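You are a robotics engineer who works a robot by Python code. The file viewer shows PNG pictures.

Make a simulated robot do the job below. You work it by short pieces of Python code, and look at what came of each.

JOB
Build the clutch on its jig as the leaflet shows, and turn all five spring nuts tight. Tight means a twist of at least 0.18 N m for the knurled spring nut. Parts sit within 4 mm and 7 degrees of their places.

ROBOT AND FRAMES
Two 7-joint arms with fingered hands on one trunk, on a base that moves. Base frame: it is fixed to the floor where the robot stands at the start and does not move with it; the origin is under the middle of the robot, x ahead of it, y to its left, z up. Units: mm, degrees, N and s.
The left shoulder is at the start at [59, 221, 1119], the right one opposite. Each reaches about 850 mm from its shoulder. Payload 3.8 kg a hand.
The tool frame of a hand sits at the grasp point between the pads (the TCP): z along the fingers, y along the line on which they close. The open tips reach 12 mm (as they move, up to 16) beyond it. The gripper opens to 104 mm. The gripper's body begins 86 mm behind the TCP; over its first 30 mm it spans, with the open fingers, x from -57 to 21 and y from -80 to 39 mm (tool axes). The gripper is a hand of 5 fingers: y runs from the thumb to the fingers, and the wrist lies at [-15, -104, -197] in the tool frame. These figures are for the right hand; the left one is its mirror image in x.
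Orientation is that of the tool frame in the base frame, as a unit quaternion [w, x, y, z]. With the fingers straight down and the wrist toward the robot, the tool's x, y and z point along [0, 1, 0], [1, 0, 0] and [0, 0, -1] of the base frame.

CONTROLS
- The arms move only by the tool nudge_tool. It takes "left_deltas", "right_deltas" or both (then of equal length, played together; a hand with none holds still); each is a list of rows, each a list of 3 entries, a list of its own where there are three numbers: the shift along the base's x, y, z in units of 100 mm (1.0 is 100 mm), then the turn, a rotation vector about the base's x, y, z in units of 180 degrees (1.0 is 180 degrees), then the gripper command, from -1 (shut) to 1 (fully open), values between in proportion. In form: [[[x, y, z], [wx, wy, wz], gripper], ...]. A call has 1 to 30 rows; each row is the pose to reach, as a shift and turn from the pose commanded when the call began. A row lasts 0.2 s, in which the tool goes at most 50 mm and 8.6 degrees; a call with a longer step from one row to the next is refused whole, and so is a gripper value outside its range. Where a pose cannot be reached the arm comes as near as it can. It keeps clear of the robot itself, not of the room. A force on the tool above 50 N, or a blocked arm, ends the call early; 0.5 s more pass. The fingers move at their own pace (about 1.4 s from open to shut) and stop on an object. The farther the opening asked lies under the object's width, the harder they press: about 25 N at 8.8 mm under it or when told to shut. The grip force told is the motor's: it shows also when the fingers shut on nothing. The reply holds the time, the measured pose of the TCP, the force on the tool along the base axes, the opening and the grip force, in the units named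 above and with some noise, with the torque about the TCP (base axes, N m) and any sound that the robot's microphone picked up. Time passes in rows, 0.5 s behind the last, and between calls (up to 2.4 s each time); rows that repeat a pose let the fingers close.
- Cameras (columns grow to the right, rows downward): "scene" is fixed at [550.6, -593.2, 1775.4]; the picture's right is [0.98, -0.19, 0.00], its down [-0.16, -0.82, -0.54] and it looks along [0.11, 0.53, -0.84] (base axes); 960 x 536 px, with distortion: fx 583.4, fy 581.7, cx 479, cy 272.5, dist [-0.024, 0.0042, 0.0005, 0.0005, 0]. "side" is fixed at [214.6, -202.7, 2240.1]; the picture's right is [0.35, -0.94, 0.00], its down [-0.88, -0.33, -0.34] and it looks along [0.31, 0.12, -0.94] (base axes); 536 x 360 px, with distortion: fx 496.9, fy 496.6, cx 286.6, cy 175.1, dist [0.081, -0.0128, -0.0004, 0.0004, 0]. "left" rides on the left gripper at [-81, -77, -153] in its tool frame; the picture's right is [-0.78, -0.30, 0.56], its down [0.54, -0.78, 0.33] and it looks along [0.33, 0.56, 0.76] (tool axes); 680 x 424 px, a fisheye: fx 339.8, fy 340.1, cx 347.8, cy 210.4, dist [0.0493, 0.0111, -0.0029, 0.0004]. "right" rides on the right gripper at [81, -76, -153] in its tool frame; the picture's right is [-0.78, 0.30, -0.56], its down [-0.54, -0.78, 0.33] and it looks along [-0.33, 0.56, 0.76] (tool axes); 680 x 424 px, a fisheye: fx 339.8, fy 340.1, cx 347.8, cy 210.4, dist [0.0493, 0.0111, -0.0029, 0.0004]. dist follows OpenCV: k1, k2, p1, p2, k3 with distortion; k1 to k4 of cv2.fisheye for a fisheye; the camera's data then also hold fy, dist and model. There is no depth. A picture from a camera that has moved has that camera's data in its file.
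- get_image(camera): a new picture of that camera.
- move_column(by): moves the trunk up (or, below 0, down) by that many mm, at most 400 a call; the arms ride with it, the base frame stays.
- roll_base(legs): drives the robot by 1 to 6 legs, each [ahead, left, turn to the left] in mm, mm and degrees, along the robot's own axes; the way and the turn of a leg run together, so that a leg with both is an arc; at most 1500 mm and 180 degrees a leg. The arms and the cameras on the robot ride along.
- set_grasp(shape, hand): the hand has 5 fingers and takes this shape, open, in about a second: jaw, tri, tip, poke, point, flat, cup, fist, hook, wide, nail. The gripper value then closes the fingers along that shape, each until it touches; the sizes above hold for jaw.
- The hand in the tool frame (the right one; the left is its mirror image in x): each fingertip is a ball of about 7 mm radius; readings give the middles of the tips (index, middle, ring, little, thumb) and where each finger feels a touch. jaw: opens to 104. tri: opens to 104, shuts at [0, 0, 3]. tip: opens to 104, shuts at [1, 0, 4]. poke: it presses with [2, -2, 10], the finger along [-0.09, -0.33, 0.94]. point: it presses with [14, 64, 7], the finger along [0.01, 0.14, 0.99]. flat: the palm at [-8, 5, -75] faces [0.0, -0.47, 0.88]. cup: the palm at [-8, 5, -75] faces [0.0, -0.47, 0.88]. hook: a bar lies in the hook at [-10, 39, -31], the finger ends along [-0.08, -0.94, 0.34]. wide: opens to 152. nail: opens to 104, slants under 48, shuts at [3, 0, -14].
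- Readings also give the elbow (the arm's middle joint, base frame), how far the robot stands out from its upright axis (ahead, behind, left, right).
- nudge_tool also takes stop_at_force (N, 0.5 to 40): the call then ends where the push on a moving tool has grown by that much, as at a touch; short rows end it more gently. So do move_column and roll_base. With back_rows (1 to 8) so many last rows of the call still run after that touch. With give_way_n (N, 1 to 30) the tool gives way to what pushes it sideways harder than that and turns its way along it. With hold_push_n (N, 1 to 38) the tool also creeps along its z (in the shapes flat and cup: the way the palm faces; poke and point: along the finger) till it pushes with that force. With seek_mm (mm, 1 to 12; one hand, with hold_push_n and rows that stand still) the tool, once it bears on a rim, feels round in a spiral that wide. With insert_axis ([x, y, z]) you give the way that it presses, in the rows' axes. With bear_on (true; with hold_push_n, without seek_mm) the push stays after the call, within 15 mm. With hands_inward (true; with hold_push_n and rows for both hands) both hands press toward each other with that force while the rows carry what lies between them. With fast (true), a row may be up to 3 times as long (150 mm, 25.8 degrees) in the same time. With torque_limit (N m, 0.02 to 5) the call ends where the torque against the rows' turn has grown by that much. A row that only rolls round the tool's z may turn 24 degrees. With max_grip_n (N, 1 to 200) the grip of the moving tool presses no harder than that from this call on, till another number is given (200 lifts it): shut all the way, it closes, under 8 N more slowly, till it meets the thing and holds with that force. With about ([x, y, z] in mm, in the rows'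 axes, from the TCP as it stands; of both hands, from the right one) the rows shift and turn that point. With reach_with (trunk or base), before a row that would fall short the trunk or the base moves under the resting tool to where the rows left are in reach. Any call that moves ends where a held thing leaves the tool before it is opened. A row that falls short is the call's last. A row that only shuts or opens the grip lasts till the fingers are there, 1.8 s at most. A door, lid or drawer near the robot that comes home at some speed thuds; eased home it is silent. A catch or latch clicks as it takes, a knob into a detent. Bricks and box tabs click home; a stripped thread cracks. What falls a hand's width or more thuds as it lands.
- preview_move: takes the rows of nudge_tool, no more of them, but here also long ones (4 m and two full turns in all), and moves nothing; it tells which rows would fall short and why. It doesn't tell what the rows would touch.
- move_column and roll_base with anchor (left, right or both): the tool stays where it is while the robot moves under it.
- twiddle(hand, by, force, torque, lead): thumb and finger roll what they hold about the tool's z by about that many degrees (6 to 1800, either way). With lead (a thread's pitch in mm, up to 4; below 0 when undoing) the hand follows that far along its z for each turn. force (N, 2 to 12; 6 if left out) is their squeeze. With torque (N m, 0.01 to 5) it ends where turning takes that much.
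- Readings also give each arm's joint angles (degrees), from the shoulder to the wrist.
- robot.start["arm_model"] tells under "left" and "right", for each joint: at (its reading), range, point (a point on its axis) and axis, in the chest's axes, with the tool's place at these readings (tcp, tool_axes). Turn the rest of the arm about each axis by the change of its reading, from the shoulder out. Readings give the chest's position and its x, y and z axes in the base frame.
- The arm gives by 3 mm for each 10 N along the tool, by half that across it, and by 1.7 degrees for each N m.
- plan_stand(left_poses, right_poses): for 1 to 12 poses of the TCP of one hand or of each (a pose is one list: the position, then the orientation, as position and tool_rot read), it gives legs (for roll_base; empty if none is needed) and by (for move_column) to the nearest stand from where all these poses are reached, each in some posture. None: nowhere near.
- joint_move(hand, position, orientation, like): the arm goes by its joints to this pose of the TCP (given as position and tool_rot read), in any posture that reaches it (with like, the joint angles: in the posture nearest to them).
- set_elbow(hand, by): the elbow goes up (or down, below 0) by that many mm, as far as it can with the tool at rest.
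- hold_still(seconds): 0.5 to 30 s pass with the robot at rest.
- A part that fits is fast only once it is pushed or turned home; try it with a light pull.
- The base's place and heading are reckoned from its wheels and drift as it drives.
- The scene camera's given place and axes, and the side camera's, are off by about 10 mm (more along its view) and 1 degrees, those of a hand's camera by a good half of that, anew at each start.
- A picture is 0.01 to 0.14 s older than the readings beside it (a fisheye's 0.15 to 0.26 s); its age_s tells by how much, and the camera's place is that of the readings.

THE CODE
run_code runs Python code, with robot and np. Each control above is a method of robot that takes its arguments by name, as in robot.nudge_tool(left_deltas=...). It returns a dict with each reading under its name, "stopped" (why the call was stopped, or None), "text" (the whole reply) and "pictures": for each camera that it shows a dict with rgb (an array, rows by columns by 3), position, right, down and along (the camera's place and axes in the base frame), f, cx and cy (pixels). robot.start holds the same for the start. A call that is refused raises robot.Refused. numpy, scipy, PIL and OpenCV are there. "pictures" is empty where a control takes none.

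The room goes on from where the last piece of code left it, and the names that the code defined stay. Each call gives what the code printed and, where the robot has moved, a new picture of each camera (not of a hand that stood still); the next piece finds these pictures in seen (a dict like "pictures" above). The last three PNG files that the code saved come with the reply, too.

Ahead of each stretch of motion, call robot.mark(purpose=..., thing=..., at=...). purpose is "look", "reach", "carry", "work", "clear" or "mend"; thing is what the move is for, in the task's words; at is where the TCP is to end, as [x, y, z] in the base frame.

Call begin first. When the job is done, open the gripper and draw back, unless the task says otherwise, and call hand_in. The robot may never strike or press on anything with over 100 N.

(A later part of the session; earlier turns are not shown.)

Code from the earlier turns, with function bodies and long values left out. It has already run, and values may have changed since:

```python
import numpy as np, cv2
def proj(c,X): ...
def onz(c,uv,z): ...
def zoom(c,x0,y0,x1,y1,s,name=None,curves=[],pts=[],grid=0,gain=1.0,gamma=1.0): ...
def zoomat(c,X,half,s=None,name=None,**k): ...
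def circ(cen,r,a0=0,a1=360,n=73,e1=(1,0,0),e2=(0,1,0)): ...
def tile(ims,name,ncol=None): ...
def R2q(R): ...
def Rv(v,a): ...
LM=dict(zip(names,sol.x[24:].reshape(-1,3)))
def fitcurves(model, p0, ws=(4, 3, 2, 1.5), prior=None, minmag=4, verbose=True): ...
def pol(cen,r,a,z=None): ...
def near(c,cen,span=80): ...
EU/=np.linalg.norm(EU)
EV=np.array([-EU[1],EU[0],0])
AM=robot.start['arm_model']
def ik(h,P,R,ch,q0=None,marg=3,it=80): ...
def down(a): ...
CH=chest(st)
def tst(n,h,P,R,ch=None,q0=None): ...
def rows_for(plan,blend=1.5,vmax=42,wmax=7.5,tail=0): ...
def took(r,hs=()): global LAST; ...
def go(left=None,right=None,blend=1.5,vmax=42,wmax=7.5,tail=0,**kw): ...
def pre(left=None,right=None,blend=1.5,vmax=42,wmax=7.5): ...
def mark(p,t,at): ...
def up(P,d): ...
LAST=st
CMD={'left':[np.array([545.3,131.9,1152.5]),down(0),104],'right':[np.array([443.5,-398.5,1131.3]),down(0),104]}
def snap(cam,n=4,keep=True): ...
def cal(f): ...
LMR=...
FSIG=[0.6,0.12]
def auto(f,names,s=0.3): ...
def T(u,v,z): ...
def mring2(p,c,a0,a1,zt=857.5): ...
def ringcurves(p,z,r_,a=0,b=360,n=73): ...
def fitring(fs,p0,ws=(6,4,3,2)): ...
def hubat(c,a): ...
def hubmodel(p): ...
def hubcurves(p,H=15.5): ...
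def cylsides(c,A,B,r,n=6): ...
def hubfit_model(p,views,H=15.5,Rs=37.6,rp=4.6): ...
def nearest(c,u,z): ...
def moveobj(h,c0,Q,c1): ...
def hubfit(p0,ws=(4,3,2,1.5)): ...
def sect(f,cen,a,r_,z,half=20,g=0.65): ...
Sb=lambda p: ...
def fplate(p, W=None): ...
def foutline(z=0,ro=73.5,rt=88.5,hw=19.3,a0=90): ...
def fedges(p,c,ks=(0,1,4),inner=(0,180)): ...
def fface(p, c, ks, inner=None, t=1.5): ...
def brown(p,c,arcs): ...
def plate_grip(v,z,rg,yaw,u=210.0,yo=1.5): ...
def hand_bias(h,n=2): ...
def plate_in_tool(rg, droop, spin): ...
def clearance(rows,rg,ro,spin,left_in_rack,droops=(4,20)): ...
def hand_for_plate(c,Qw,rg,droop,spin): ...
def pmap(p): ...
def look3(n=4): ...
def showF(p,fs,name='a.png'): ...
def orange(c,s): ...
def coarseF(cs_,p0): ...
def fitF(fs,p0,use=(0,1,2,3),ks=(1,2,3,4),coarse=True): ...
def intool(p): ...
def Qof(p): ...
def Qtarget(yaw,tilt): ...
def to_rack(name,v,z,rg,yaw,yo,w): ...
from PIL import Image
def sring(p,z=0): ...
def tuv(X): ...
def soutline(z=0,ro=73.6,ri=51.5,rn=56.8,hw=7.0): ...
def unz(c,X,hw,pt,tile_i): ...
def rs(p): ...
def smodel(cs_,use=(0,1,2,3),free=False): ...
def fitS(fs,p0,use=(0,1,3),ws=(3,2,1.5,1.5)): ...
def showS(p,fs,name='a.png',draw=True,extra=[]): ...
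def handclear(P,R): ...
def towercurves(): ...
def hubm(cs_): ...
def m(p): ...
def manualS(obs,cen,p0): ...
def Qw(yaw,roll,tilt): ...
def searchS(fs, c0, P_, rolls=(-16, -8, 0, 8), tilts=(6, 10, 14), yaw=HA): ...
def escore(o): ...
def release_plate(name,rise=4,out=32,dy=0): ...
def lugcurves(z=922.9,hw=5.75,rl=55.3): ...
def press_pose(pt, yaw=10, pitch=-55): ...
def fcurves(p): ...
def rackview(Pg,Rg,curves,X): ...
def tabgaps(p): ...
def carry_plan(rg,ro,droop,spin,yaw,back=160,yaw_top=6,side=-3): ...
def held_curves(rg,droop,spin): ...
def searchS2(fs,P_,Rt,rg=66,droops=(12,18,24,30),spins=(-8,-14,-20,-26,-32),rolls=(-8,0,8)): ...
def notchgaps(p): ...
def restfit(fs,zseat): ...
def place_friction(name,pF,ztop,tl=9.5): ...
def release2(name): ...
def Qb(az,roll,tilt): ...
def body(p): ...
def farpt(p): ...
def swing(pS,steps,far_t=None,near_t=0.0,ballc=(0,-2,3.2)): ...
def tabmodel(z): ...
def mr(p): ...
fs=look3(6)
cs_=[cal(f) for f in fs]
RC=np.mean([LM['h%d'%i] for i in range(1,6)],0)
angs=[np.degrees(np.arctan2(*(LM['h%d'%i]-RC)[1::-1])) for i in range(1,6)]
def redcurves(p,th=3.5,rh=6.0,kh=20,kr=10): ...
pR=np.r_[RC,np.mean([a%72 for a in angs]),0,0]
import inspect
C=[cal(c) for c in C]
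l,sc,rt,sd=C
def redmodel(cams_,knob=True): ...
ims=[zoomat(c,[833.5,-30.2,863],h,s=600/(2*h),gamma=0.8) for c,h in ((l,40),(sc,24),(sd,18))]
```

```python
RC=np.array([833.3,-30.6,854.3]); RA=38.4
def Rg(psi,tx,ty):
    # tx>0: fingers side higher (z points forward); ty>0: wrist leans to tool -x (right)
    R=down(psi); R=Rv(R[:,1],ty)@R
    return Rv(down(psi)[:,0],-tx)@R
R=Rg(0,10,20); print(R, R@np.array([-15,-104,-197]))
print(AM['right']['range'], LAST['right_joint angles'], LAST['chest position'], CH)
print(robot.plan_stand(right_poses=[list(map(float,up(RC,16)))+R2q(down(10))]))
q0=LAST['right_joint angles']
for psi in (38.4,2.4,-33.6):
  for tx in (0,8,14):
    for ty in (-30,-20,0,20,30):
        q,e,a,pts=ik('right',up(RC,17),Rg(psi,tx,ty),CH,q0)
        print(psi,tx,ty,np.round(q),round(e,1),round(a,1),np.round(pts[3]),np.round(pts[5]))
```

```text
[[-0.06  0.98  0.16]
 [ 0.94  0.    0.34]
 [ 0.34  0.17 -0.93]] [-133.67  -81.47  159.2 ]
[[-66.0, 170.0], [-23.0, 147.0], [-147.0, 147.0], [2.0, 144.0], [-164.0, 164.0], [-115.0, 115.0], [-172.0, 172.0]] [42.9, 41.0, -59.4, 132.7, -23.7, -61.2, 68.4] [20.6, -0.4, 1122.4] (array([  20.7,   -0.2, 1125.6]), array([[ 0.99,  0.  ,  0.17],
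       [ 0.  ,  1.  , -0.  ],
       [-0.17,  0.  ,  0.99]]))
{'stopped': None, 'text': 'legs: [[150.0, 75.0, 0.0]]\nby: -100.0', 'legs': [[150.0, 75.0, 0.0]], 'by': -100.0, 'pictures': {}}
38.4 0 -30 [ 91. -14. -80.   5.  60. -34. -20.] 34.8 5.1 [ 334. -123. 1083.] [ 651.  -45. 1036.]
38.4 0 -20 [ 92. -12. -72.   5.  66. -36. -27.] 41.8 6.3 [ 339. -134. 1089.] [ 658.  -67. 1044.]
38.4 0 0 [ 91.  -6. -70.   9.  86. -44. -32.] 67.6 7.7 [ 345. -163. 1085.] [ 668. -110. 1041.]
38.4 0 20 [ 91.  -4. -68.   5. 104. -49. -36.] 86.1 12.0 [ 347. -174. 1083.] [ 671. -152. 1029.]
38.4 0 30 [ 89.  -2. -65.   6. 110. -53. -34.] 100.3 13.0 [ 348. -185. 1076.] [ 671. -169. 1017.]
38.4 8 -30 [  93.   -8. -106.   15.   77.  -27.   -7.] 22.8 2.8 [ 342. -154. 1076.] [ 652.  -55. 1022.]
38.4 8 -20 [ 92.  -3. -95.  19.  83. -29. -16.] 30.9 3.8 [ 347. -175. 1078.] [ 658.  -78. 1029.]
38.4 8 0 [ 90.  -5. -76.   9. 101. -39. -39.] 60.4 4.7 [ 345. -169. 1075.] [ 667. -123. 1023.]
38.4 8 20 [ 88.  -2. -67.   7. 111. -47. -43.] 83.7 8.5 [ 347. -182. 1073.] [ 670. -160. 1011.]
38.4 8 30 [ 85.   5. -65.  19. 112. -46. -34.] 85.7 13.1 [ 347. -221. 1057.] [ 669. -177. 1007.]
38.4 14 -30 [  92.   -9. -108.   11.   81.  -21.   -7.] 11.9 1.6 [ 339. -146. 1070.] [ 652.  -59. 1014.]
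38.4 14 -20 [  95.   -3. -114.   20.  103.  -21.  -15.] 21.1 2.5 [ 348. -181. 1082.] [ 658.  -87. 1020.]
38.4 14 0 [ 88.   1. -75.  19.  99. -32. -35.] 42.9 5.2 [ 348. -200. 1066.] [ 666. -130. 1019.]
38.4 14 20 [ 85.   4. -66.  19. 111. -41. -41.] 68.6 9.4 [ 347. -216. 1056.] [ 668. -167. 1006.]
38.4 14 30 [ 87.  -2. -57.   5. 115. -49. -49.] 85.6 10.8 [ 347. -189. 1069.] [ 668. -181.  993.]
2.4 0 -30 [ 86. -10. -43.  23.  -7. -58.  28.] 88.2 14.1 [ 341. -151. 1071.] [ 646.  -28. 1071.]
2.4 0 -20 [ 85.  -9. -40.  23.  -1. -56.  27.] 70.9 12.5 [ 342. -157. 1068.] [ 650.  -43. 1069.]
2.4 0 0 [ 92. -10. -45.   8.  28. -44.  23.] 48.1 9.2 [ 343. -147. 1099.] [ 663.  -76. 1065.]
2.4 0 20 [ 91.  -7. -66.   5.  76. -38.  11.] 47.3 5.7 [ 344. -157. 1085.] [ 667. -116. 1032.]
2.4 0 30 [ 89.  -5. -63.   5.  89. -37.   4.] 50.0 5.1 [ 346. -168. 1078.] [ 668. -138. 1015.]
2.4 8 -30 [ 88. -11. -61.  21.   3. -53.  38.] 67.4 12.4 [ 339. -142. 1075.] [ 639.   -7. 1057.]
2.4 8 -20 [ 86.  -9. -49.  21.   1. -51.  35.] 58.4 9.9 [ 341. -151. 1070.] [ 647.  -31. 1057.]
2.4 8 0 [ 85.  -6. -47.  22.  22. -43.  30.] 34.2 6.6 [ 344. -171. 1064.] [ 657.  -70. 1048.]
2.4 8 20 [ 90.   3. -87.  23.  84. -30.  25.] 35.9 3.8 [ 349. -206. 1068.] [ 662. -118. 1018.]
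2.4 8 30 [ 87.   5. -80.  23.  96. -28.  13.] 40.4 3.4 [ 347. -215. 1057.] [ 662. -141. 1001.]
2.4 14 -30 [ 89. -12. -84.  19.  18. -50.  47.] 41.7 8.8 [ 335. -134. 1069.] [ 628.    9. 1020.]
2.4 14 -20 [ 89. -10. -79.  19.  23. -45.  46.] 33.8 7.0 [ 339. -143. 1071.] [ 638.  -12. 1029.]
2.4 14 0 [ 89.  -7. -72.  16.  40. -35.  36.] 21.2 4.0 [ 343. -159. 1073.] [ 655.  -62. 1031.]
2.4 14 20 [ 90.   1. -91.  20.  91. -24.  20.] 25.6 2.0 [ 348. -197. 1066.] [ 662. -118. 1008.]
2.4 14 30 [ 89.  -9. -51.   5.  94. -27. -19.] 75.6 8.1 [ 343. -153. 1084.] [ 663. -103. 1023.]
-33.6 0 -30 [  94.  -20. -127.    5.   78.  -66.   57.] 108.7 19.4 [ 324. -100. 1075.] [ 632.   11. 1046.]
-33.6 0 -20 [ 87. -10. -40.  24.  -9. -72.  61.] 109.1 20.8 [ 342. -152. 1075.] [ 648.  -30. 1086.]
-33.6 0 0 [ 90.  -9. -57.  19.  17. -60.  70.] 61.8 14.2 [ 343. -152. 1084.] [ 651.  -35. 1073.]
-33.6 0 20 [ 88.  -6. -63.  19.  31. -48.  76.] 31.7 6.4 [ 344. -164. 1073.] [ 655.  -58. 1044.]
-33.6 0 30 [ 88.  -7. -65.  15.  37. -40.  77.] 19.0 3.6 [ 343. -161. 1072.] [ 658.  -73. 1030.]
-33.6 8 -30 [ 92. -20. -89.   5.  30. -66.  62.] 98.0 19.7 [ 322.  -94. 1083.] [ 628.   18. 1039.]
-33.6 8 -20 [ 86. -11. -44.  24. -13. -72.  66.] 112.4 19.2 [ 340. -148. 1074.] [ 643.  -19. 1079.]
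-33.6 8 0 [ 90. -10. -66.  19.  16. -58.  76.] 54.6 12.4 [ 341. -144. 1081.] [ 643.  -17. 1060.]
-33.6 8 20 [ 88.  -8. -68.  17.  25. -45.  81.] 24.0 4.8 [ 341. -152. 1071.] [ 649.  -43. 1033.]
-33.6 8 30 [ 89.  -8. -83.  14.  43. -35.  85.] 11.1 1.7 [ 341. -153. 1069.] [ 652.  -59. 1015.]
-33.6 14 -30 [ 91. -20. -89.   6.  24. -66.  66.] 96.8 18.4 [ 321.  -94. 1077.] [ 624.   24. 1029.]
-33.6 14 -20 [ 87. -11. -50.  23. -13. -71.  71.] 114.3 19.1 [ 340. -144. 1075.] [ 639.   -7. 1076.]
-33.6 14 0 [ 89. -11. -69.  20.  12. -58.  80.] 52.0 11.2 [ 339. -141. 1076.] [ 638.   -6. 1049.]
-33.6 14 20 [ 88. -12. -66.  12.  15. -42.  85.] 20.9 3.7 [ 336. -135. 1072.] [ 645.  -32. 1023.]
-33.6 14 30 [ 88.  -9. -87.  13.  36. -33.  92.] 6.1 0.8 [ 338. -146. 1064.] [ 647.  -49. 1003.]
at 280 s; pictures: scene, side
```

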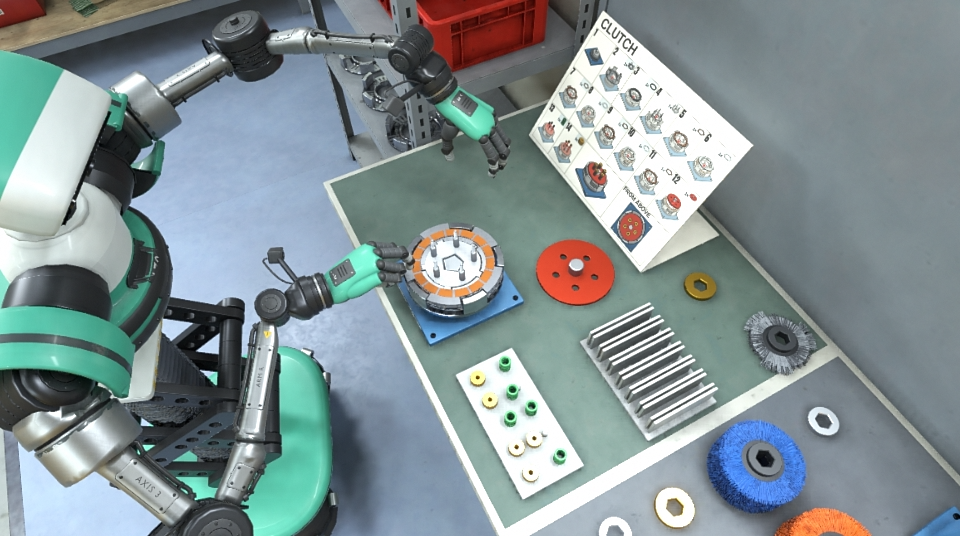

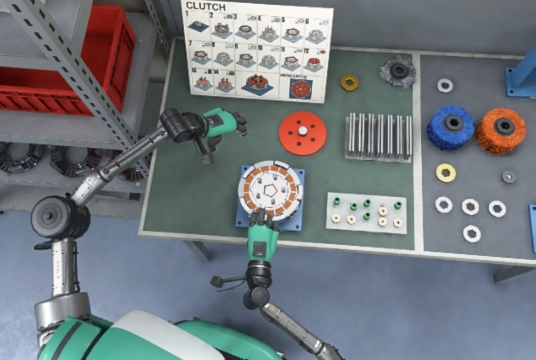

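```python
for psi,tx,ty in ((2.4,6,0),(38.4,6,0),(-33.6,8,28),(38.4,10,-28)):
    print(psi,tx,ty)
    r=pre(right=[([500,-20,1010],None,50),([700,-30,1010],Rg(psi,tx,ty),50),(up(RC,60),None,50),(up(RC,17),None,50)])
print(LAST['text'])
```

```text
2.4 6 0
15 rows: right hand would fall short: row 12, 13, 14, 15 (row 12: the arm is stretched; short by 10.0 mm and 0.0 degrees; the last pose is in reach with the trunk moved by -150.0 mm; with reach_with the robot looks for a place from which the rows are in reach)
right fingertips at the last pose, as now bent (base frame): [[845.0, -21.0, 867.0], [845.0, -39.0, 868.0], [822.0, -56.0, 925.0], [820.0, -68.0, 931.0], [821.0, -32.0, 865.0]]
38.4 6 0
16 rows: right hand would fall short: row 13, 14, 15, 16 (row 13: the arm is stretched; short by 40.0 mm and 0.0 degrees; no clear posture reaches the last pose from here; it does with the base 100.0 mm ahead and 0.0 to the left and the trunk moved by -150.0; with reach_with the robot looks for a place from which the rows are in reach)
right fingertips at the last pose, as now bent (base frame): [[837.0, -16.0, 867.0], [848.0, -31.0, 868.0], [839.0, -58.0, 925.0], [845.0, -69.0, 931.0], [824.0, -39.0, 865.0]]
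-33.6 8 28
17 rows: right hand would fall short: row 16, 17 (row 16: the arm is stretched; short by 33.0 mm and 0.0 degrees; the last pose is in reach with the trunk moved by -150.0 mm; with reach_with the robot looks for a place from which the rows are in reach)
right fingertips at the last pose, as now bent (base frame): [[849.0, -29.0, 872.0], [839.0, -43.0, 865.0], [796.0, -64.0, 907.0], [788.0, -75.0, 906.0], [824.0, -23.0, 864.0]]
38.4 10 -28
16 rows: right hand would fall short: row 14, 15, 16 (row 14: the arm is stretched; short by 13.0 mm and 0.0 degrees; the last pose is in reach with the trunk moved by -50.0 mm; with reach_with the robot looks for a place from which the rows are in reach)
right fingertips at the last pose, as now bent (base frame): [[840.0, -18.0, 865.0], [847.0, -32.0, 874.0], [817.0, -38.0, 929.0], [819.0, -46.0, 940.0], [825.0, -41.0, 865.0]]
clock: 280.0
left_position: [666.4, 131.5, 1017.0]
left_tool_rot: [0.002, 0.888, 0.46, 0.004]
left_force: [1.1, 0.0, 0.6]
left_moment: [0.01, 0.0, -0.02]
left_width: 70.0
left_grasp_force: 0.0
left_shape: wide
left_fingertips: [[-6.1, 41.6, 3.8], [10.7, 42.3, 3.8], [28.0, 43.6, 0.4], [43.3, 43.8, -13.6], [0.5, -43.5, 2.6]]
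left_joint angles: [106.9, 36.0, -83.7, 71.7, 91.1, -64.0, 0.9]
left_elbow: [314.2, 370.1, 1146.8]
right_position: [515.1, -18.0, 945.8]
right_tool_rot: [0.244, 0.55, 0.729, 0.327]
right_force: [0.2, 0.0, 0.7]
right_moment: [0.0, 0.04, 0.01]
right_width: 7.5
right_grasp_force: 0.0
right_shape: tri
right_fingertips: [[9.1, 12.6, 3.6], [-8.9, 10.9, 3.9], [-25.9, -6.8, -55.6], [-37.4, -8.1, -61.8], [-0.9, -13.5, 4.3]]
right_joint angles: [42.9, 41.0, -59.4, 132.7, -23.7, -61.2, 68.4]
right_elbow: [199.6, -390.4, 924.1]
right joints allow a turn about the tool's z of: [100.0, -90.0]
trunk travel left (down, up): [-197.0, 260.0]
robot x, y, heading: [0.7, -0.2, -0.2]
stands out: [741.0, 316.0, 439.0, 456.0]
chest position: [20.6, -0.4, 1122.4]
chest axes: [[0.9842, 0.0, -0.1768], [0.0, 1.0, 0.0], [0.1768, 0.0, 0.9842]]
at 280 s; pictures: scene, side
```

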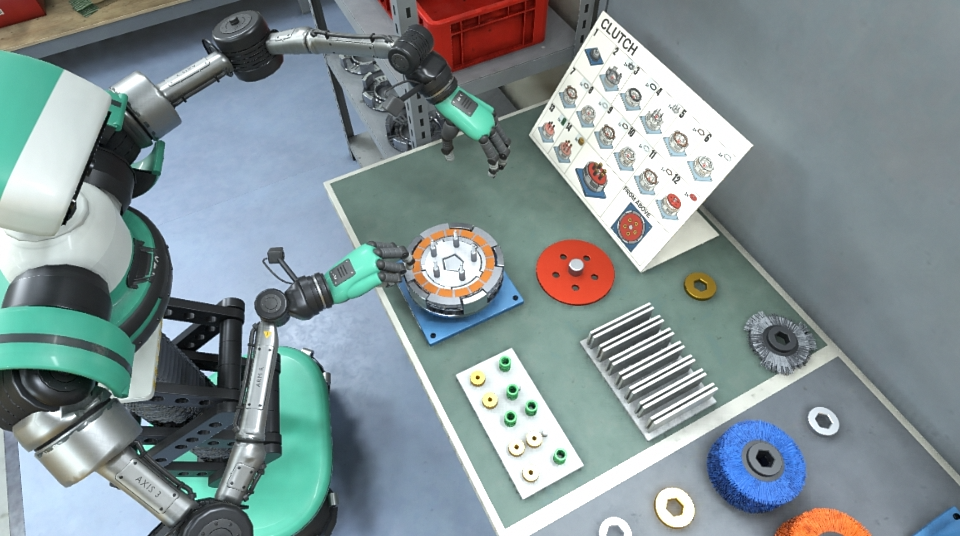

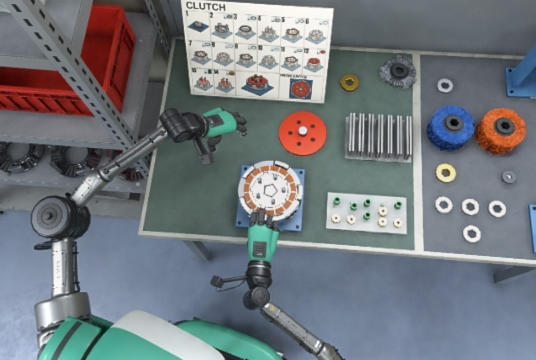

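```python
print(T,EU,EV)
zoom(sc,120,150,480,536,2.5,'a.png',grid=20,gamma=0.8)
zoom(sd,100,200,400,360,4,'b.png',grid=20,gamma=0.8)
for z in (0,200,300,400): print(z,onz(sc,np.array([[330,380],[333,500],[290,348]]),z).round(), onz(sd,np.array([[205,260],[240,325]]),z).round())
print(onz(sc,np.array([[325,183],[500,536]]),850))
```

```text
<function T at 0x7f0019141120> [0.96 0.28 0.  ] [-0.28  0.96  0.  ]
0 [[ 194.  239.    0.]
 [ 181. -141.    0.]
 [  66.  383.    0.]] [[467. 273.   0.]
 [264.  19.   0.]]
200 [[ 234.  145.  200.]
 [ 222. -193.  200.]
 [ 121.  273.  200.]] [[444. 230. 200.]
 [259.  -1. 200.]]
300 [[ 254.   98.  300.]
 [ 243. -219.  300.]
 [ 148.  217.  300.]] [[432. 209. 300.]
 [257. -11. 300.]]
400 [[ 274.   51.  400.]
 [ 264. -244.  400.]
 [ 175.  162.  400.]] [[421. 188. 400.]
 [254. -21. 400.]]
[[ 377.51  294.31  850.  ]
 [ 595.53 -459.13  850.  ]]
at 280 s; pictures: a.png, b.png
```

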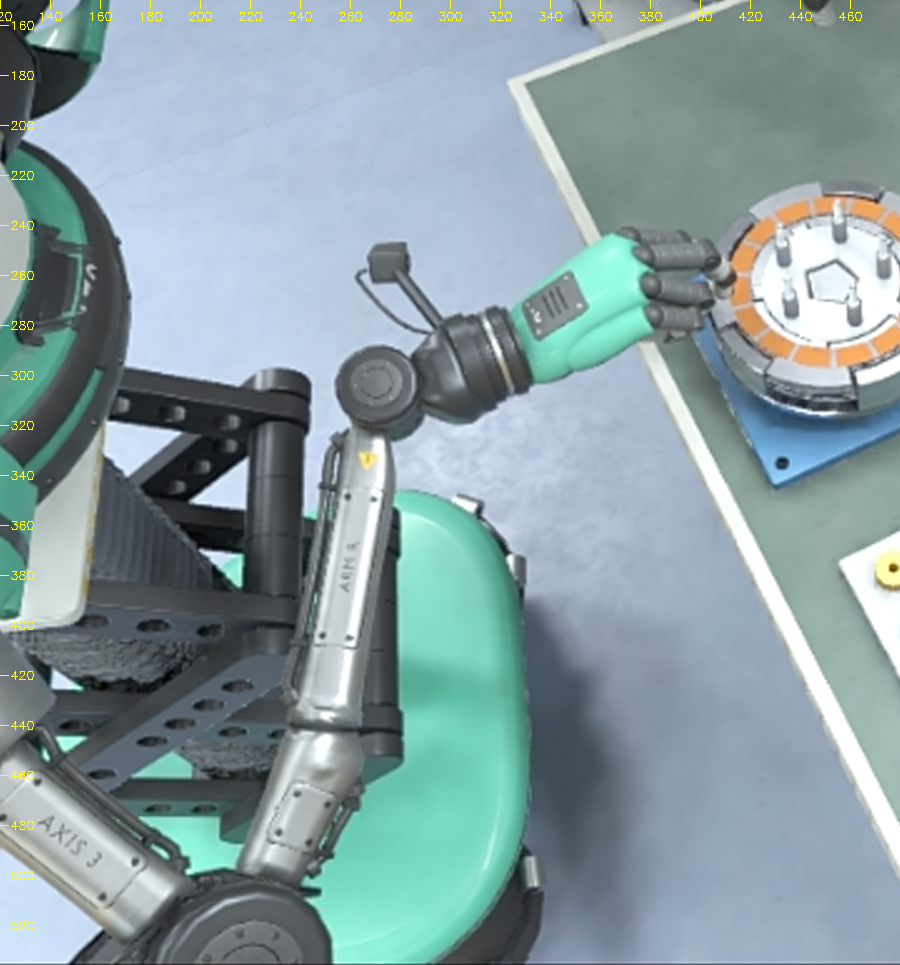

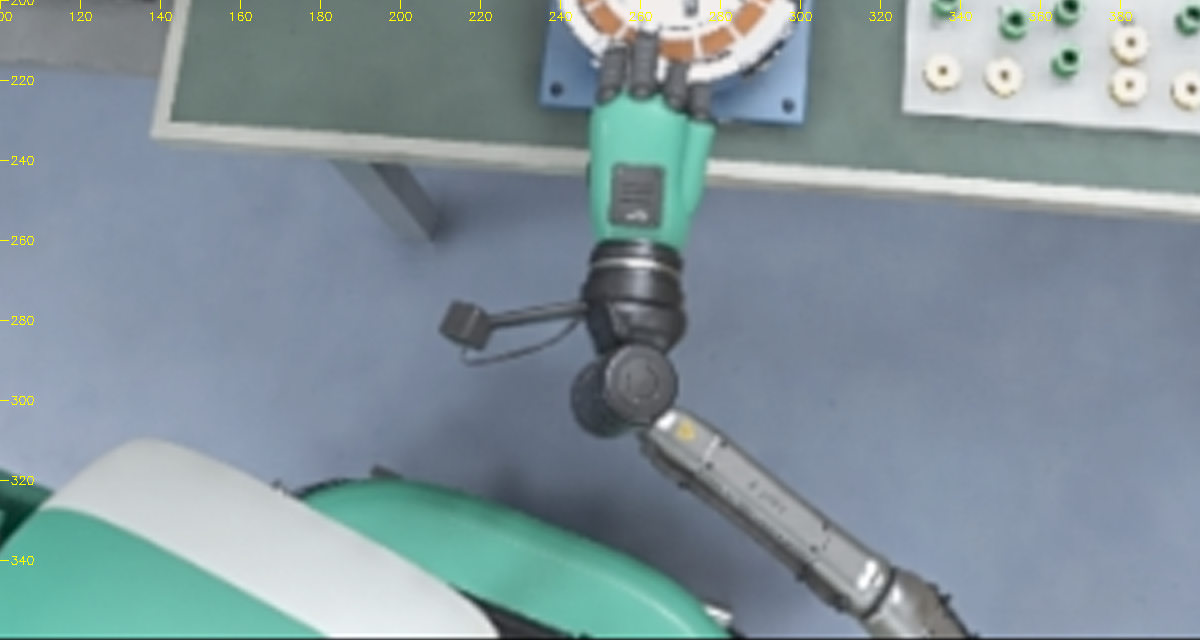

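```python
def hsph(h,P,R,w):
    S=np.array([[81,-76,-153,20],[95,-85,-170,12],[55,-70,-158,8],[30,-65,-160,8],[-10,-64,-160,38],[-15,-104,-197,45],[-15,-25,-120,38],[-15,10,-95,35],[3,35,-75,18],[-40,30,-75,18],
       [8,50+w/3,-45,12],[-40,45+w/3,-50,12],[6,w/2+20,-12,10],[6,w/2+7,3,8],[-42,w/2+7,-12,9],[5,-40,-65,22],[0,-w/2-22,-22,13],[0,-w/2-7,3,10]],float)
    if h=='left': S[:,0]*=-1
    return S[:,:3]@R.T+P,S[:,3]
def hh(rows=None,L=None,Rr=None):
    rows=rows or {}; n=max([len(v) for v in rows.values()]+[1]); o=[]
    for i in range(n):
        a=rows['left'][i] if 'left' in rows else (L or CMD['left']); b=rows['right'][i] if 'right' in rows else (Rr or CMD['right'])
        A,ra=hsph('left',*a); B,rb=hsph('right',*b); D=np.linalg.norm(A[:,None]-B[None],axis=2)-ra[:,None]-rb[None]
        o.append(round(D.min()))
    return o
Rk=down(2.4); Pk=RC-1.0*Rk[:,1]+[0,0,18.0]
wp=[([505,-22,952],None,14),([520,-45,1005],None,30),([600,-70,1010],Rk,46)]
print(hh(rows_for({'right':wp})))
pre(right=wp)
print(hh(rows_for({'right':wp+[([690,-70,1010],None,None),([800,-45,940],None,None),(up(Pk,25),None,None),(Pk,None,None)]})))
CH2=(CH[0]+np.array([90,0,-3]),CH[1])
q=tst('pick','right',Pk,Rk,CH2,LAST['right_joint angles'])
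tst('place','right',[605,-14,960],down(34),CH2,q)
tst('left','left',CMD['left'][0],CMD['left'][1],CH2,LAST['left_joint angles'])
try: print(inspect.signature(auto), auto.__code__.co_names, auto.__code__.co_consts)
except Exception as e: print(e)
print({k:np.round(v,1).tolist() for k,v in LM.items()})
```

```text
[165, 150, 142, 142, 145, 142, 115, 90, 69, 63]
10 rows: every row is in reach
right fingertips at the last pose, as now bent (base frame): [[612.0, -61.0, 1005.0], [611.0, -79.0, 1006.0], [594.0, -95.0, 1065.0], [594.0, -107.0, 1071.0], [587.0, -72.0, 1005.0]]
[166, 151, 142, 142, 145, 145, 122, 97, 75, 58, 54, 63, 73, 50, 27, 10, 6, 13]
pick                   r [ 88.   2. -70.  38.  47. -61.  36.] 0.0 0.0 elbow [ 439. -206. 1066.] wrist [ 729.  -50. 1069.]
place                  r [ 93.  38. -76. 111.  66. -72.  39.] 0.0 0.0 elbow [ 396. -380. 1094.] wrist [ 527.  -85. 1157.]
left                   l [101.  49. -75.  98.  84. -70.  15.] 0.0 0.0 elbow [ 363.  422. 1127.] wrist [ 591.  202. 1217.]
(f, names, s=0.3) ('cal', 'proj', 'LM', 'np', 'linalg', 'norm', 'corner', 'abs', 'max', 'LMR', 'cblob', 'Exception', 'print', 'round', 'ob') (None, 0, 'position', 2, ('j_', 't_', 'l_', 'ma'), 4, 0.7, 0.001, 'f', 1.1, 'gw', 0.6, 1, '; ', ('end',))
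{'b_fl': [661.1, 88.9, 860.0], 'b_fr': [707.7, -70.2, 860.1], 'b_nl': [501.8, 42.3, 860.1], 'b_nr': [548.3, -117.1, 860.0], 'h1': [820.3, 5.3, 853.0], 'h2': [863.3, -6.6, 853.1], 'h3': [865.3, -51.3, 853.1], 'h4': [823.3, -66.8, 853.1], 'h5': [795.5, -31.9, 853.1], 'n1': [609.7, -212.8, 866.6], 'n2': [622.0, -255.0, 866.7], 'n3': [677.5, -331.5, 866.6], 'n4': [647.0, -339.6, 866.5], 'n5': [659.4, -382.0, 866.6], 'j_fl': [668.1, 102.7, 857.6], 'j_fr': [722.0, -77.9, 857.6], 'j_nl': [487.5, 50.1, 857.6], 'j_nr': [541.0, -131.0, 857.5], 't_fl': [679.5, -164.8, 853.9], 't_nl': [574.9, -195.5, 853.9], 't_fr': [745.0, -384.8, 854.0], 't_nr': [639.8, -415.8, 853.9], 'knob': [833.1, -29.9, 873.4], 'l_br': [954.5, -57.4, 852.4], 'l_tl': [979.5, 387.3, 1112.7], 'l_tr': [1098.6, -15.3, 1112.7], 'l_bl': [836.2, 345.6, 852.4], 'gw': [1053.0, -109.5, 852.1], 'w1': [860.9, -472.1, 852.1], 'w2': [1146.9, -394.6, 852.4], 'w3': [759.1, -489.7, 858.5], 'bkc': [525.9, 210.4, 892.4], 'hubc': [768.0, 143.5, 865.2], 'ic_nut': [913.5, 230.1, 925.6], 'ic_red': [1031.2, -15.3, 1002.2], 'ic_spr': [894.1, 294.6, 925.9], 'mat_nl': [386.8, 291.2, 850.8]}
at 280 s; pictures: scene, side
```

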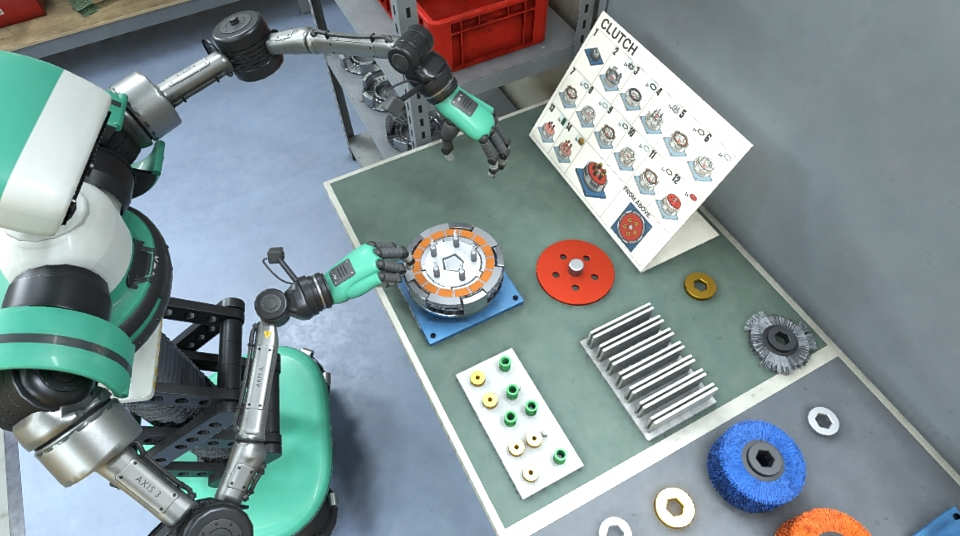

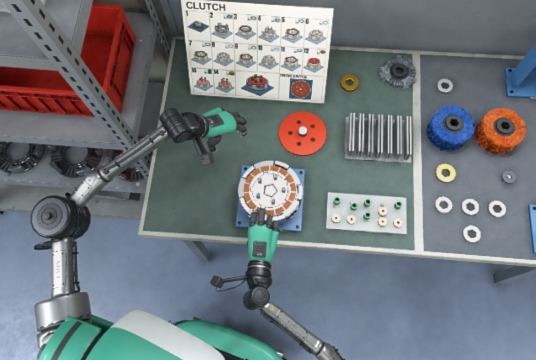

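```python
def camat(h,P,R,base):
    Pr,Rr=base['reading']; c=dict(base); Q=R@Rr.T
    c['position']=P+Q@(base['position']-Pr)
    for k in ('right','down','along'): c[k]=Q@base[k]
    return c
lb=dict(l); lb['reading']=(CMD['left'][0],CMD['left'][1])
STUD=[pol([604.6,-13.8,966],38,-2+72*k) for k in range(5)]
Rposes=[(Pk,Rk,40),(up(Pk,60),Rk,40),(np.array([760,-40,1000.]),down(15),30),(np.array([605,-14,1000.]),down(34),30),(np.array([605,-14,960.]),down(34),30)]
for k,y in enumerate((88,-20,52,-56,16)): Rposes+=[(STUD[k],down(y),30),(up(STUD[k],30),down(y),30)]
RS=[hsph('right',*r) for r in Rposes]; RB=np.concatenate([r[0] for r in RS]); Rrad=np.concatenate([r[1] for r in RS])
rng=np.random.default_rng(0); res=[]
tg=np.array([604.6,-13.8,950])
for i in range(30000):
    P=rng.uniform([520,90,900],[760,280,1080]); yaw=rng.uniform(-100,0); tx=rng.uniform(0,50); ty=rng.uniform(-30,30)
    R=Rg(yaw,tx,ty); A,ra=hsph('left',P,R,70)
    if (A[:,2]-ra).min()<885 or (np.hypot(A[:,0]-597,A[:,1]-437)-ra).min()<90: continue
    if ((A-LM['l_bl'])@EU+ra).max()>-25: continue
    cl=(np.linalg.norm(A[:,None]-RB[None],axis=2)-ra[:,None]-Rrad[None]).min()
    if cl<30: continue
    c=camat('left',P,R,lb); u=proj(c,tg)[0]
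    if not(430<u[0]<600 and 80<u[1]<340): continue
    v=tg-c['position']; d=np.linalg.norm(v); v/=d; B=A[2:]-c['position']; t=B@v; m=t>30
    occ=((np.linalg.norm(B-np.outer(t,v),axis=1)-ra[2:])/t*d)[m].min()
    if occ<75: continue
    res.append((d,P,yaw,tx,ty,cl,u,c['position'],occ,np.degrees(np.arcsin(-v[2]))))
res.sort(key=lambda r:r[0]); print(len(res))
for r in res[:14]:
    q,e,a,pts=ik('left',r[1],Rg(*r[2:5]),CH2,LAST['left_joint angles'])
    print(round(r[0]),r[1].round(),np.round(r[2:6]),r[6].round(),r[7].round(),round(r[8]),round(r[9]),'|',q.round(),round(e),pts[3].round())
```

```text
1465
179 [636. 110. 906.] [ -4.  11. -22.  35.] [574. 155.] [ 523.   98. 1064.] 143 39 | [ 77.  62. -75. 120.  46. -48.  71.] 0 [ 302.  465. 1061.]
180 [592. 128. 938.] [-1. 33.  6. 32.] [539.  81.] [ 443.   31. 1017.] 141 22 | [ 75.  56. -81. 139.   2. -87.  81.] 0 [ 322.  446. 1040.]
182 [624. 128. 945.] [-4. 32. -4. 39.] [577. 131.] [ 466.   64. 1039.] 154 29 | [ 73.  63. -75. 135.   9. -66.  81.] 0 [ 295.  467. 1051.]
188 [669. 132. 955.] [-30.  40.   9.  43.] [579.  83.] [ 484.  115. 1013.] 178 20 | [ 69.  67. -70. 125.   7. -35.  66.] 0 [ 276.  478. 1052.]
189 [639. 117. 937.] [-13.  27.  -8.  39.] [556. 133.] [ 482.   90. 1049.] 141 32 | [ 75.  65. -74. 128.  25. -48.  70.] 0 [ 290.  473. 1061.]
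191 [655. 119. 962.] [-20.  49.  -2.  41.] [580. 149.] [ 466.  105. 1005.] 159 17 | [ 55.  66. -62. 128. -16. -36.  87.] 0 [ 261.  477. 1026.]
194 [630. 147. 960.] [-18.  42.  10.  35.] [583.  82.] [ 451.   89. 1010.] 188 18 | [ 68.  68. -74. 136.  -6. -57.  77.] 0 [ 268.  482. 1052.]
198 [670. 110. 919.] [-12.  26. -28.  51.] [590. 179.] [ 524.  141. 1043.] 169 28 | [ 69.  64. -71. 113.  44. -22.  60.] 0 [ 287.  471. 1047.]
199 [653. 122. 918.] [-12.  29. -21.  63.] [578. 136.] [ 498.  132. 1034.] 167 25 | [ 67.  67. -70. 121.  27. -28.  71.] 0 [ 271.  480. 1050.]
203 [656. 145. 952.] [-23.  50.   2.  62.] [594.  96.] [466. 129. 990.] 200 11 | [ 51.  70. -60. 127. -21. -32.  90.] 0 [ 244.  486. 1032.]
204 [670. 116. 935.] [-29.  46.  -9.  44.] [557. 119.] [488. 148. 992.] 158 12 | [ 46.  63. -50. 116.  10. -12.  62.] 0 [ 256.  470. 1003.]
204 [632. 124. 925.] [ -5.  19. -23.  51.] [576. 161.] [ 498.  118. 1065.] 164 34 | [ 74.  68. -73. 125.  36. -41.  75.] 0 [ 275.  481. 1065.]
208 [620. 127. 941.] [ -4.  26. -16.  49.] [568. 156.] [ 470.   99. 1061.] 160 32 | [ 73.  69. -73. 133.  22. -50.  82.] 0 [ 270.  484. 1065.]
209 [621. 112. 938.] [-18.  33.  -8.  31.] [514. 131.] [ 452.  102. 1035.] 124 24 | [ 70.  69. -72. 132.  16. -40.  73.] 0 [ 267.  484. 1058.]
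at 280 s; pictures: none, as the robot has not moved
```

```python
PL=np.array([635,130,945.]); RL=Rg(-14,24,-18)
c=camat('left',PL,RL,lb); print(c['position'],proj(c,np.array(STUD+[tg,RC,LM['b_nl'],LM['b_nr'],LM['b_fl'],LM['n1'],LM['l_br'],LM['gw']])))
A,ra=hsph('left',PL,RL,70); print((np.linalg.norm(A[:,None]-RB[None],axis=2)-ra[:,None]-Rrad[None]).min(),(A[:,2]-ra).min())
wl=[(PL-[90,0,0],RL,None)]
wp=[([505,-22,952],None,14),([520,-45,1005],None,30),([600,-50,1005],Rk,46)]
print(hh(rows_for({'right':wp,'left':wl})))
pre(right=wp,left=wl)
print(hh(rows_for({'right':wp+[([690,-50,1005],None,None),([800,-35,940],None,None),(up(Pk,25),None,None),(Pk,None,None)]}),L=[PL,RL,70]))
tst('left','left',PL,RL,CH2,LAST['left_joint angles'])
```

```text
[ 487.92  134.2  1071.76] [[514.49 118.97]
 [504.14 155.65]
 [580.57 168.68]
 [625.45 131.1 ]
 [578.68 105.31]
 [561.95 156.35]
 [423.38 163.87]
 [629.54 400.41]
 [688.99 213.52]
 [420.27 294.77]
 [668.91 134.61]
 [394.63 135.3 ]
 [391.38 111.61]]
53.1117017047342 915.3105609095479
[163, 143, 136, 139, 109, 84, 81, 102, 130, 142]
10 rows: every row is in reach
left fingertips at the last pose, as now bent (base frame): [[580.0, 114.0, 957.0], [586.0, 129.0, 952.0], [592.0, 146.0, 952.0], [594.0, 164.0, 959.0], [507.0, 139.0, 921.0]]
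right fingertips at the last pose, as now bent (base frame): [[612.0, -41.0, 1000.0], [611.0, -59.0, 1001.0], [594.0, -75.0, 1060.0], [594.0, -87.0, 1066.0], [587.0, -52.0, 1000.0]]
[125, 133, 143, 138, 119, 105, 95, 94, 100, 112, 133, 129, 106, 89, 78, 71, 67]
left                   l [ 76.  71. -73. 125.  43. -34.  61.] 0.0 0.0 elbow [ 266.  487. 1075.] wrist [ 488.  244. 1070.]
at 280 s; pictures: scene, side
```

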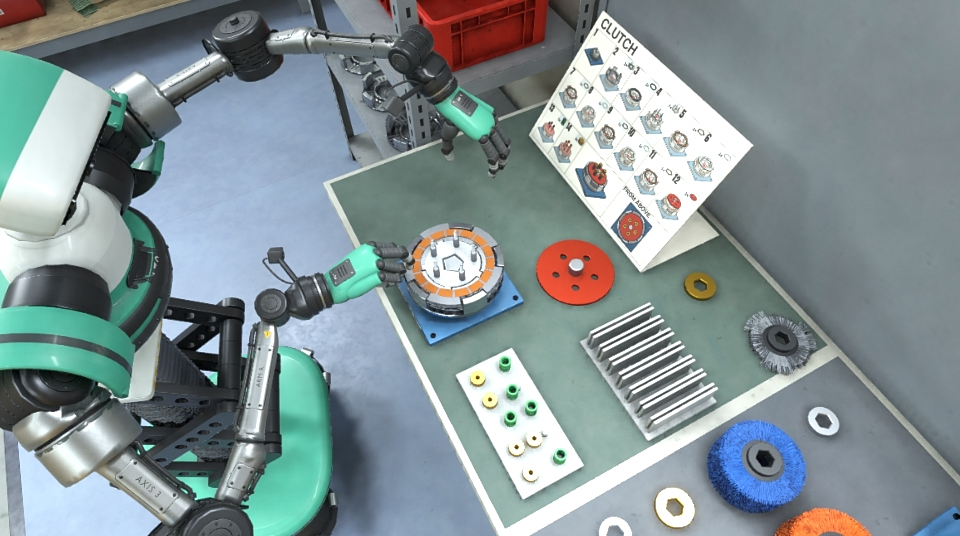

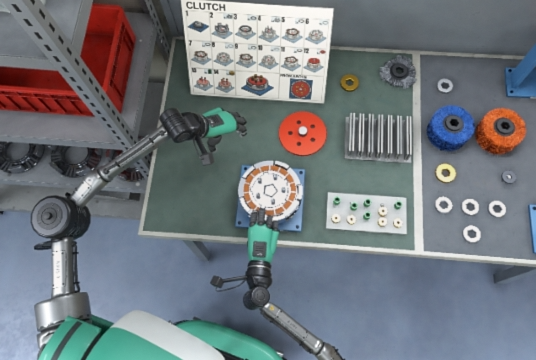

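```python
PL=np.array([632,130,945.]); RL=Rg(-20,24,-18)
wl=[(PL-[90,0,0],RL,None)]
mark('reach','red pressure plate',Pk)
r=go(right=wp,left=wl,tail=1)
if not r['stopped']:
    A0=[snap('left',4),snap('right',4)]; r0=r
    r=took(robot.roll_base(legs=[[90,0,0]])); print(r['text'])
    A1=[snap('left',4),snap('right',4)]; r1=r
```

```text
t=282.6 stop=None
 left: P=[540.2 128.9 941.8] dP=[-1.8 -1.1 -3.2] dR=[ 0.21 -0.31 -0.27] F=[0.0, 0.3, 0.4] M=[-0.01, 0.0, 0.01] w=70.0 gf=0.1 q=[85, 72, -82, 122, 54, -27, 50] el=[175, 491, 1089]
 right: P=[ 599.5  -50.4 1003.4] dP=[-0.5 -0.4 -1.6] dR=[-0.24 -0.09  0.19] F=[0.3, 0.0, -0.7] M=[-0.03, -0.02, 0.01] w=43.4 gf=0.1 q=[78, 19, -48, 94, 36, -100, 45] el=[330, -294, 1025]
  left joints allow a turn about the tool's z of: [0.0, -140.0]
  right joints allow a turn about the tool's z of: [100.0, -120.0]
clock: 284.4
left_position: [632.0, 129.5, 941.7]
left_tool_rot: [0.255, 0.811, 0.526, -0.005]
left_force: [-0.4, -0.5, 0.5]
left_moment: [-0.01, -0.01, -0.03]
left_width: 70.0
left_grasp_force: 0.0
left_shape: wide
left_fingertips: [[-6.1, 41.6, 3.8], [10.7, 42.3, 3.8], [28.0, 43.6, 0.4], [43.3, 43.8, -13.6], [0.5, -43.5, 2.6]]
left_joint angles: [84.7, 72.1, -82.0, 122.4, 53.7, -27.0, 50.3]
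left_elbow: [263.8, 489.2, 1090.1]
right_position: [690.8, -48.9, 1002.0]
right_tool_rot: [0.0, 0.691, 0.723, -0.003]
right_force: [-0.4, -0.7, 0.0]
right_moment: [-0.01, -0.01, -0.01]
right_width: 43.4
right_grasp_force: 0.0
right_shape: tri
right_fingertips: [[9.0, 29.4, 4.0], [-8.3, 30.1, 4.0], [-25.9, -6.8, -55.6], [-37.4, -8.1, -61.8], [0.4, -30.8, 2.7]]
right_joint angles: [78.1, 19.0, -47.5, 93.4, 36.4, -100.0, 44.8]
right_elbow: [419.3, -294.6, 1027.9]
trunk travel left (down, up): [-197.0, 260.0]
robot x, y, heading: [91.6, -2.6, 0.2]
stands out: [666.0, 360.0, 559.0, 371.0]
chest position: [112.4, 0.3, 1122.1]
chest axes: [[0.9841, 0.0017, -0.1773], [-0.0017, 1.0, 0.0], [0.1773, 0.0004, 0.9841]]
at 284 s; pictures: scene, right, left, side
```

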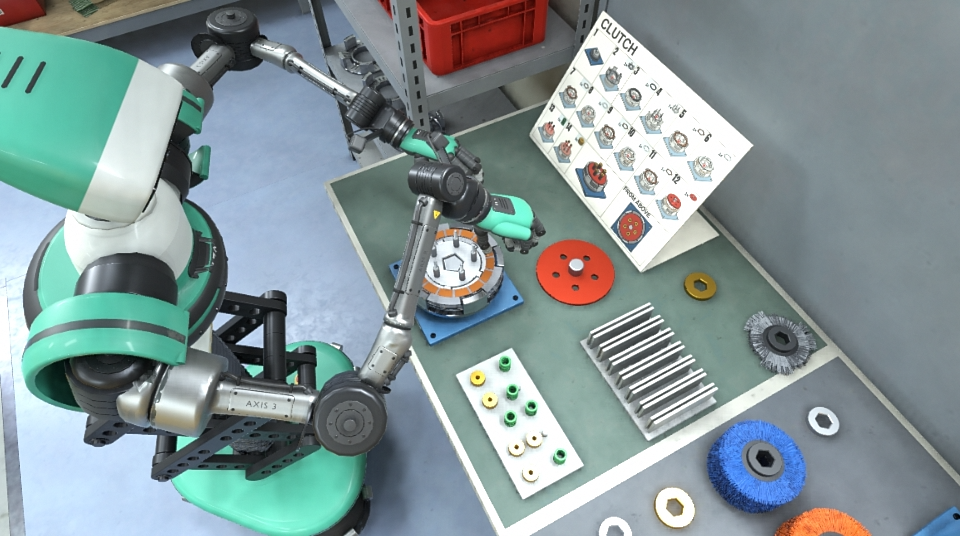

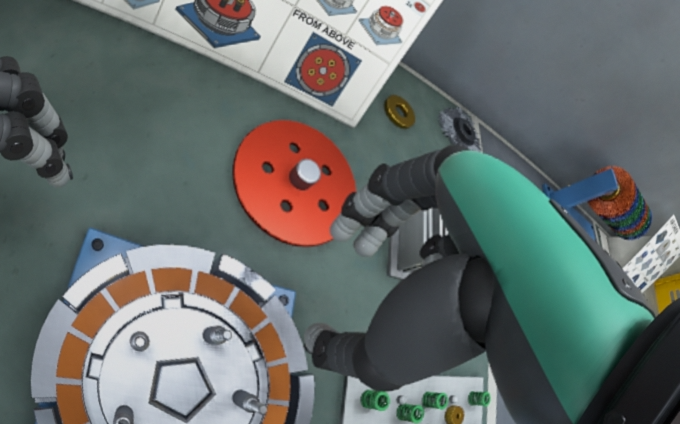

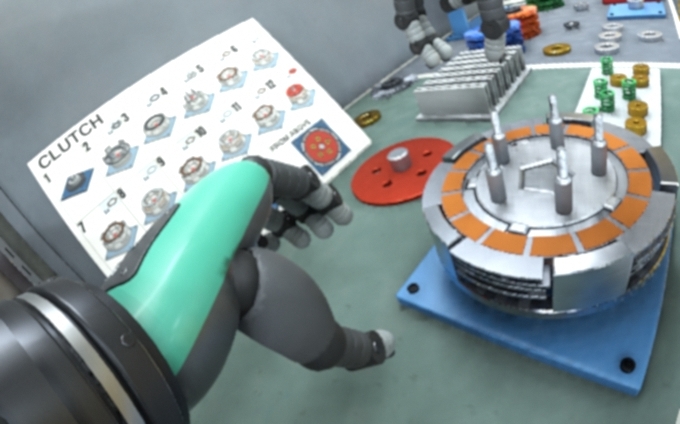

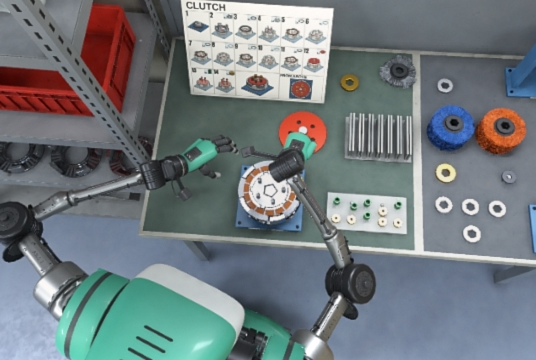

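```python
sh=np.array([91.2,0.7,0])
for h in ('left','right'): CMD[h][0]=CMD[h][0]+sh
CH=(CH[0]+sh+[0,0,-3],CH[1])
print(FSIG, LMR)
nm={0:['b_fl','b_nl','b_fr','gw','l_br','l_tl','l_tr','j_fl','j_nl','t_fl','t_nl','h1','h2','h4','h5'],1:['b_fl','b_fr','gw','l_br','j_fl','h1','h2','h4','h5','t_fl','t_fr','b_nl']}
ims=[]
for f in A0+A1:
    c=cal(f); 
    ims.append(zoom(c,0,0,680,424,1.4,pts=[LM[n] for n in LM if (LM[n]-c['position'])@c['along']>20]))
tile(ims,'a.png',2)
```

```text
[0.6, 0.12] {'b': (4.6, [0, 0, -1]), 'h': (6.2, [-1, 1, 0]), 'n': (3.0, [-1, 0, 0]), 'ic_red': (7, [1, -1, 0]), 'ic_nut': (7, [0, 0, -1]), 'ic_spr': (7, [-1, 0, 0]), 'gw': (24, [1, 0, -1])}
at 284 s; pictures: a.png
```

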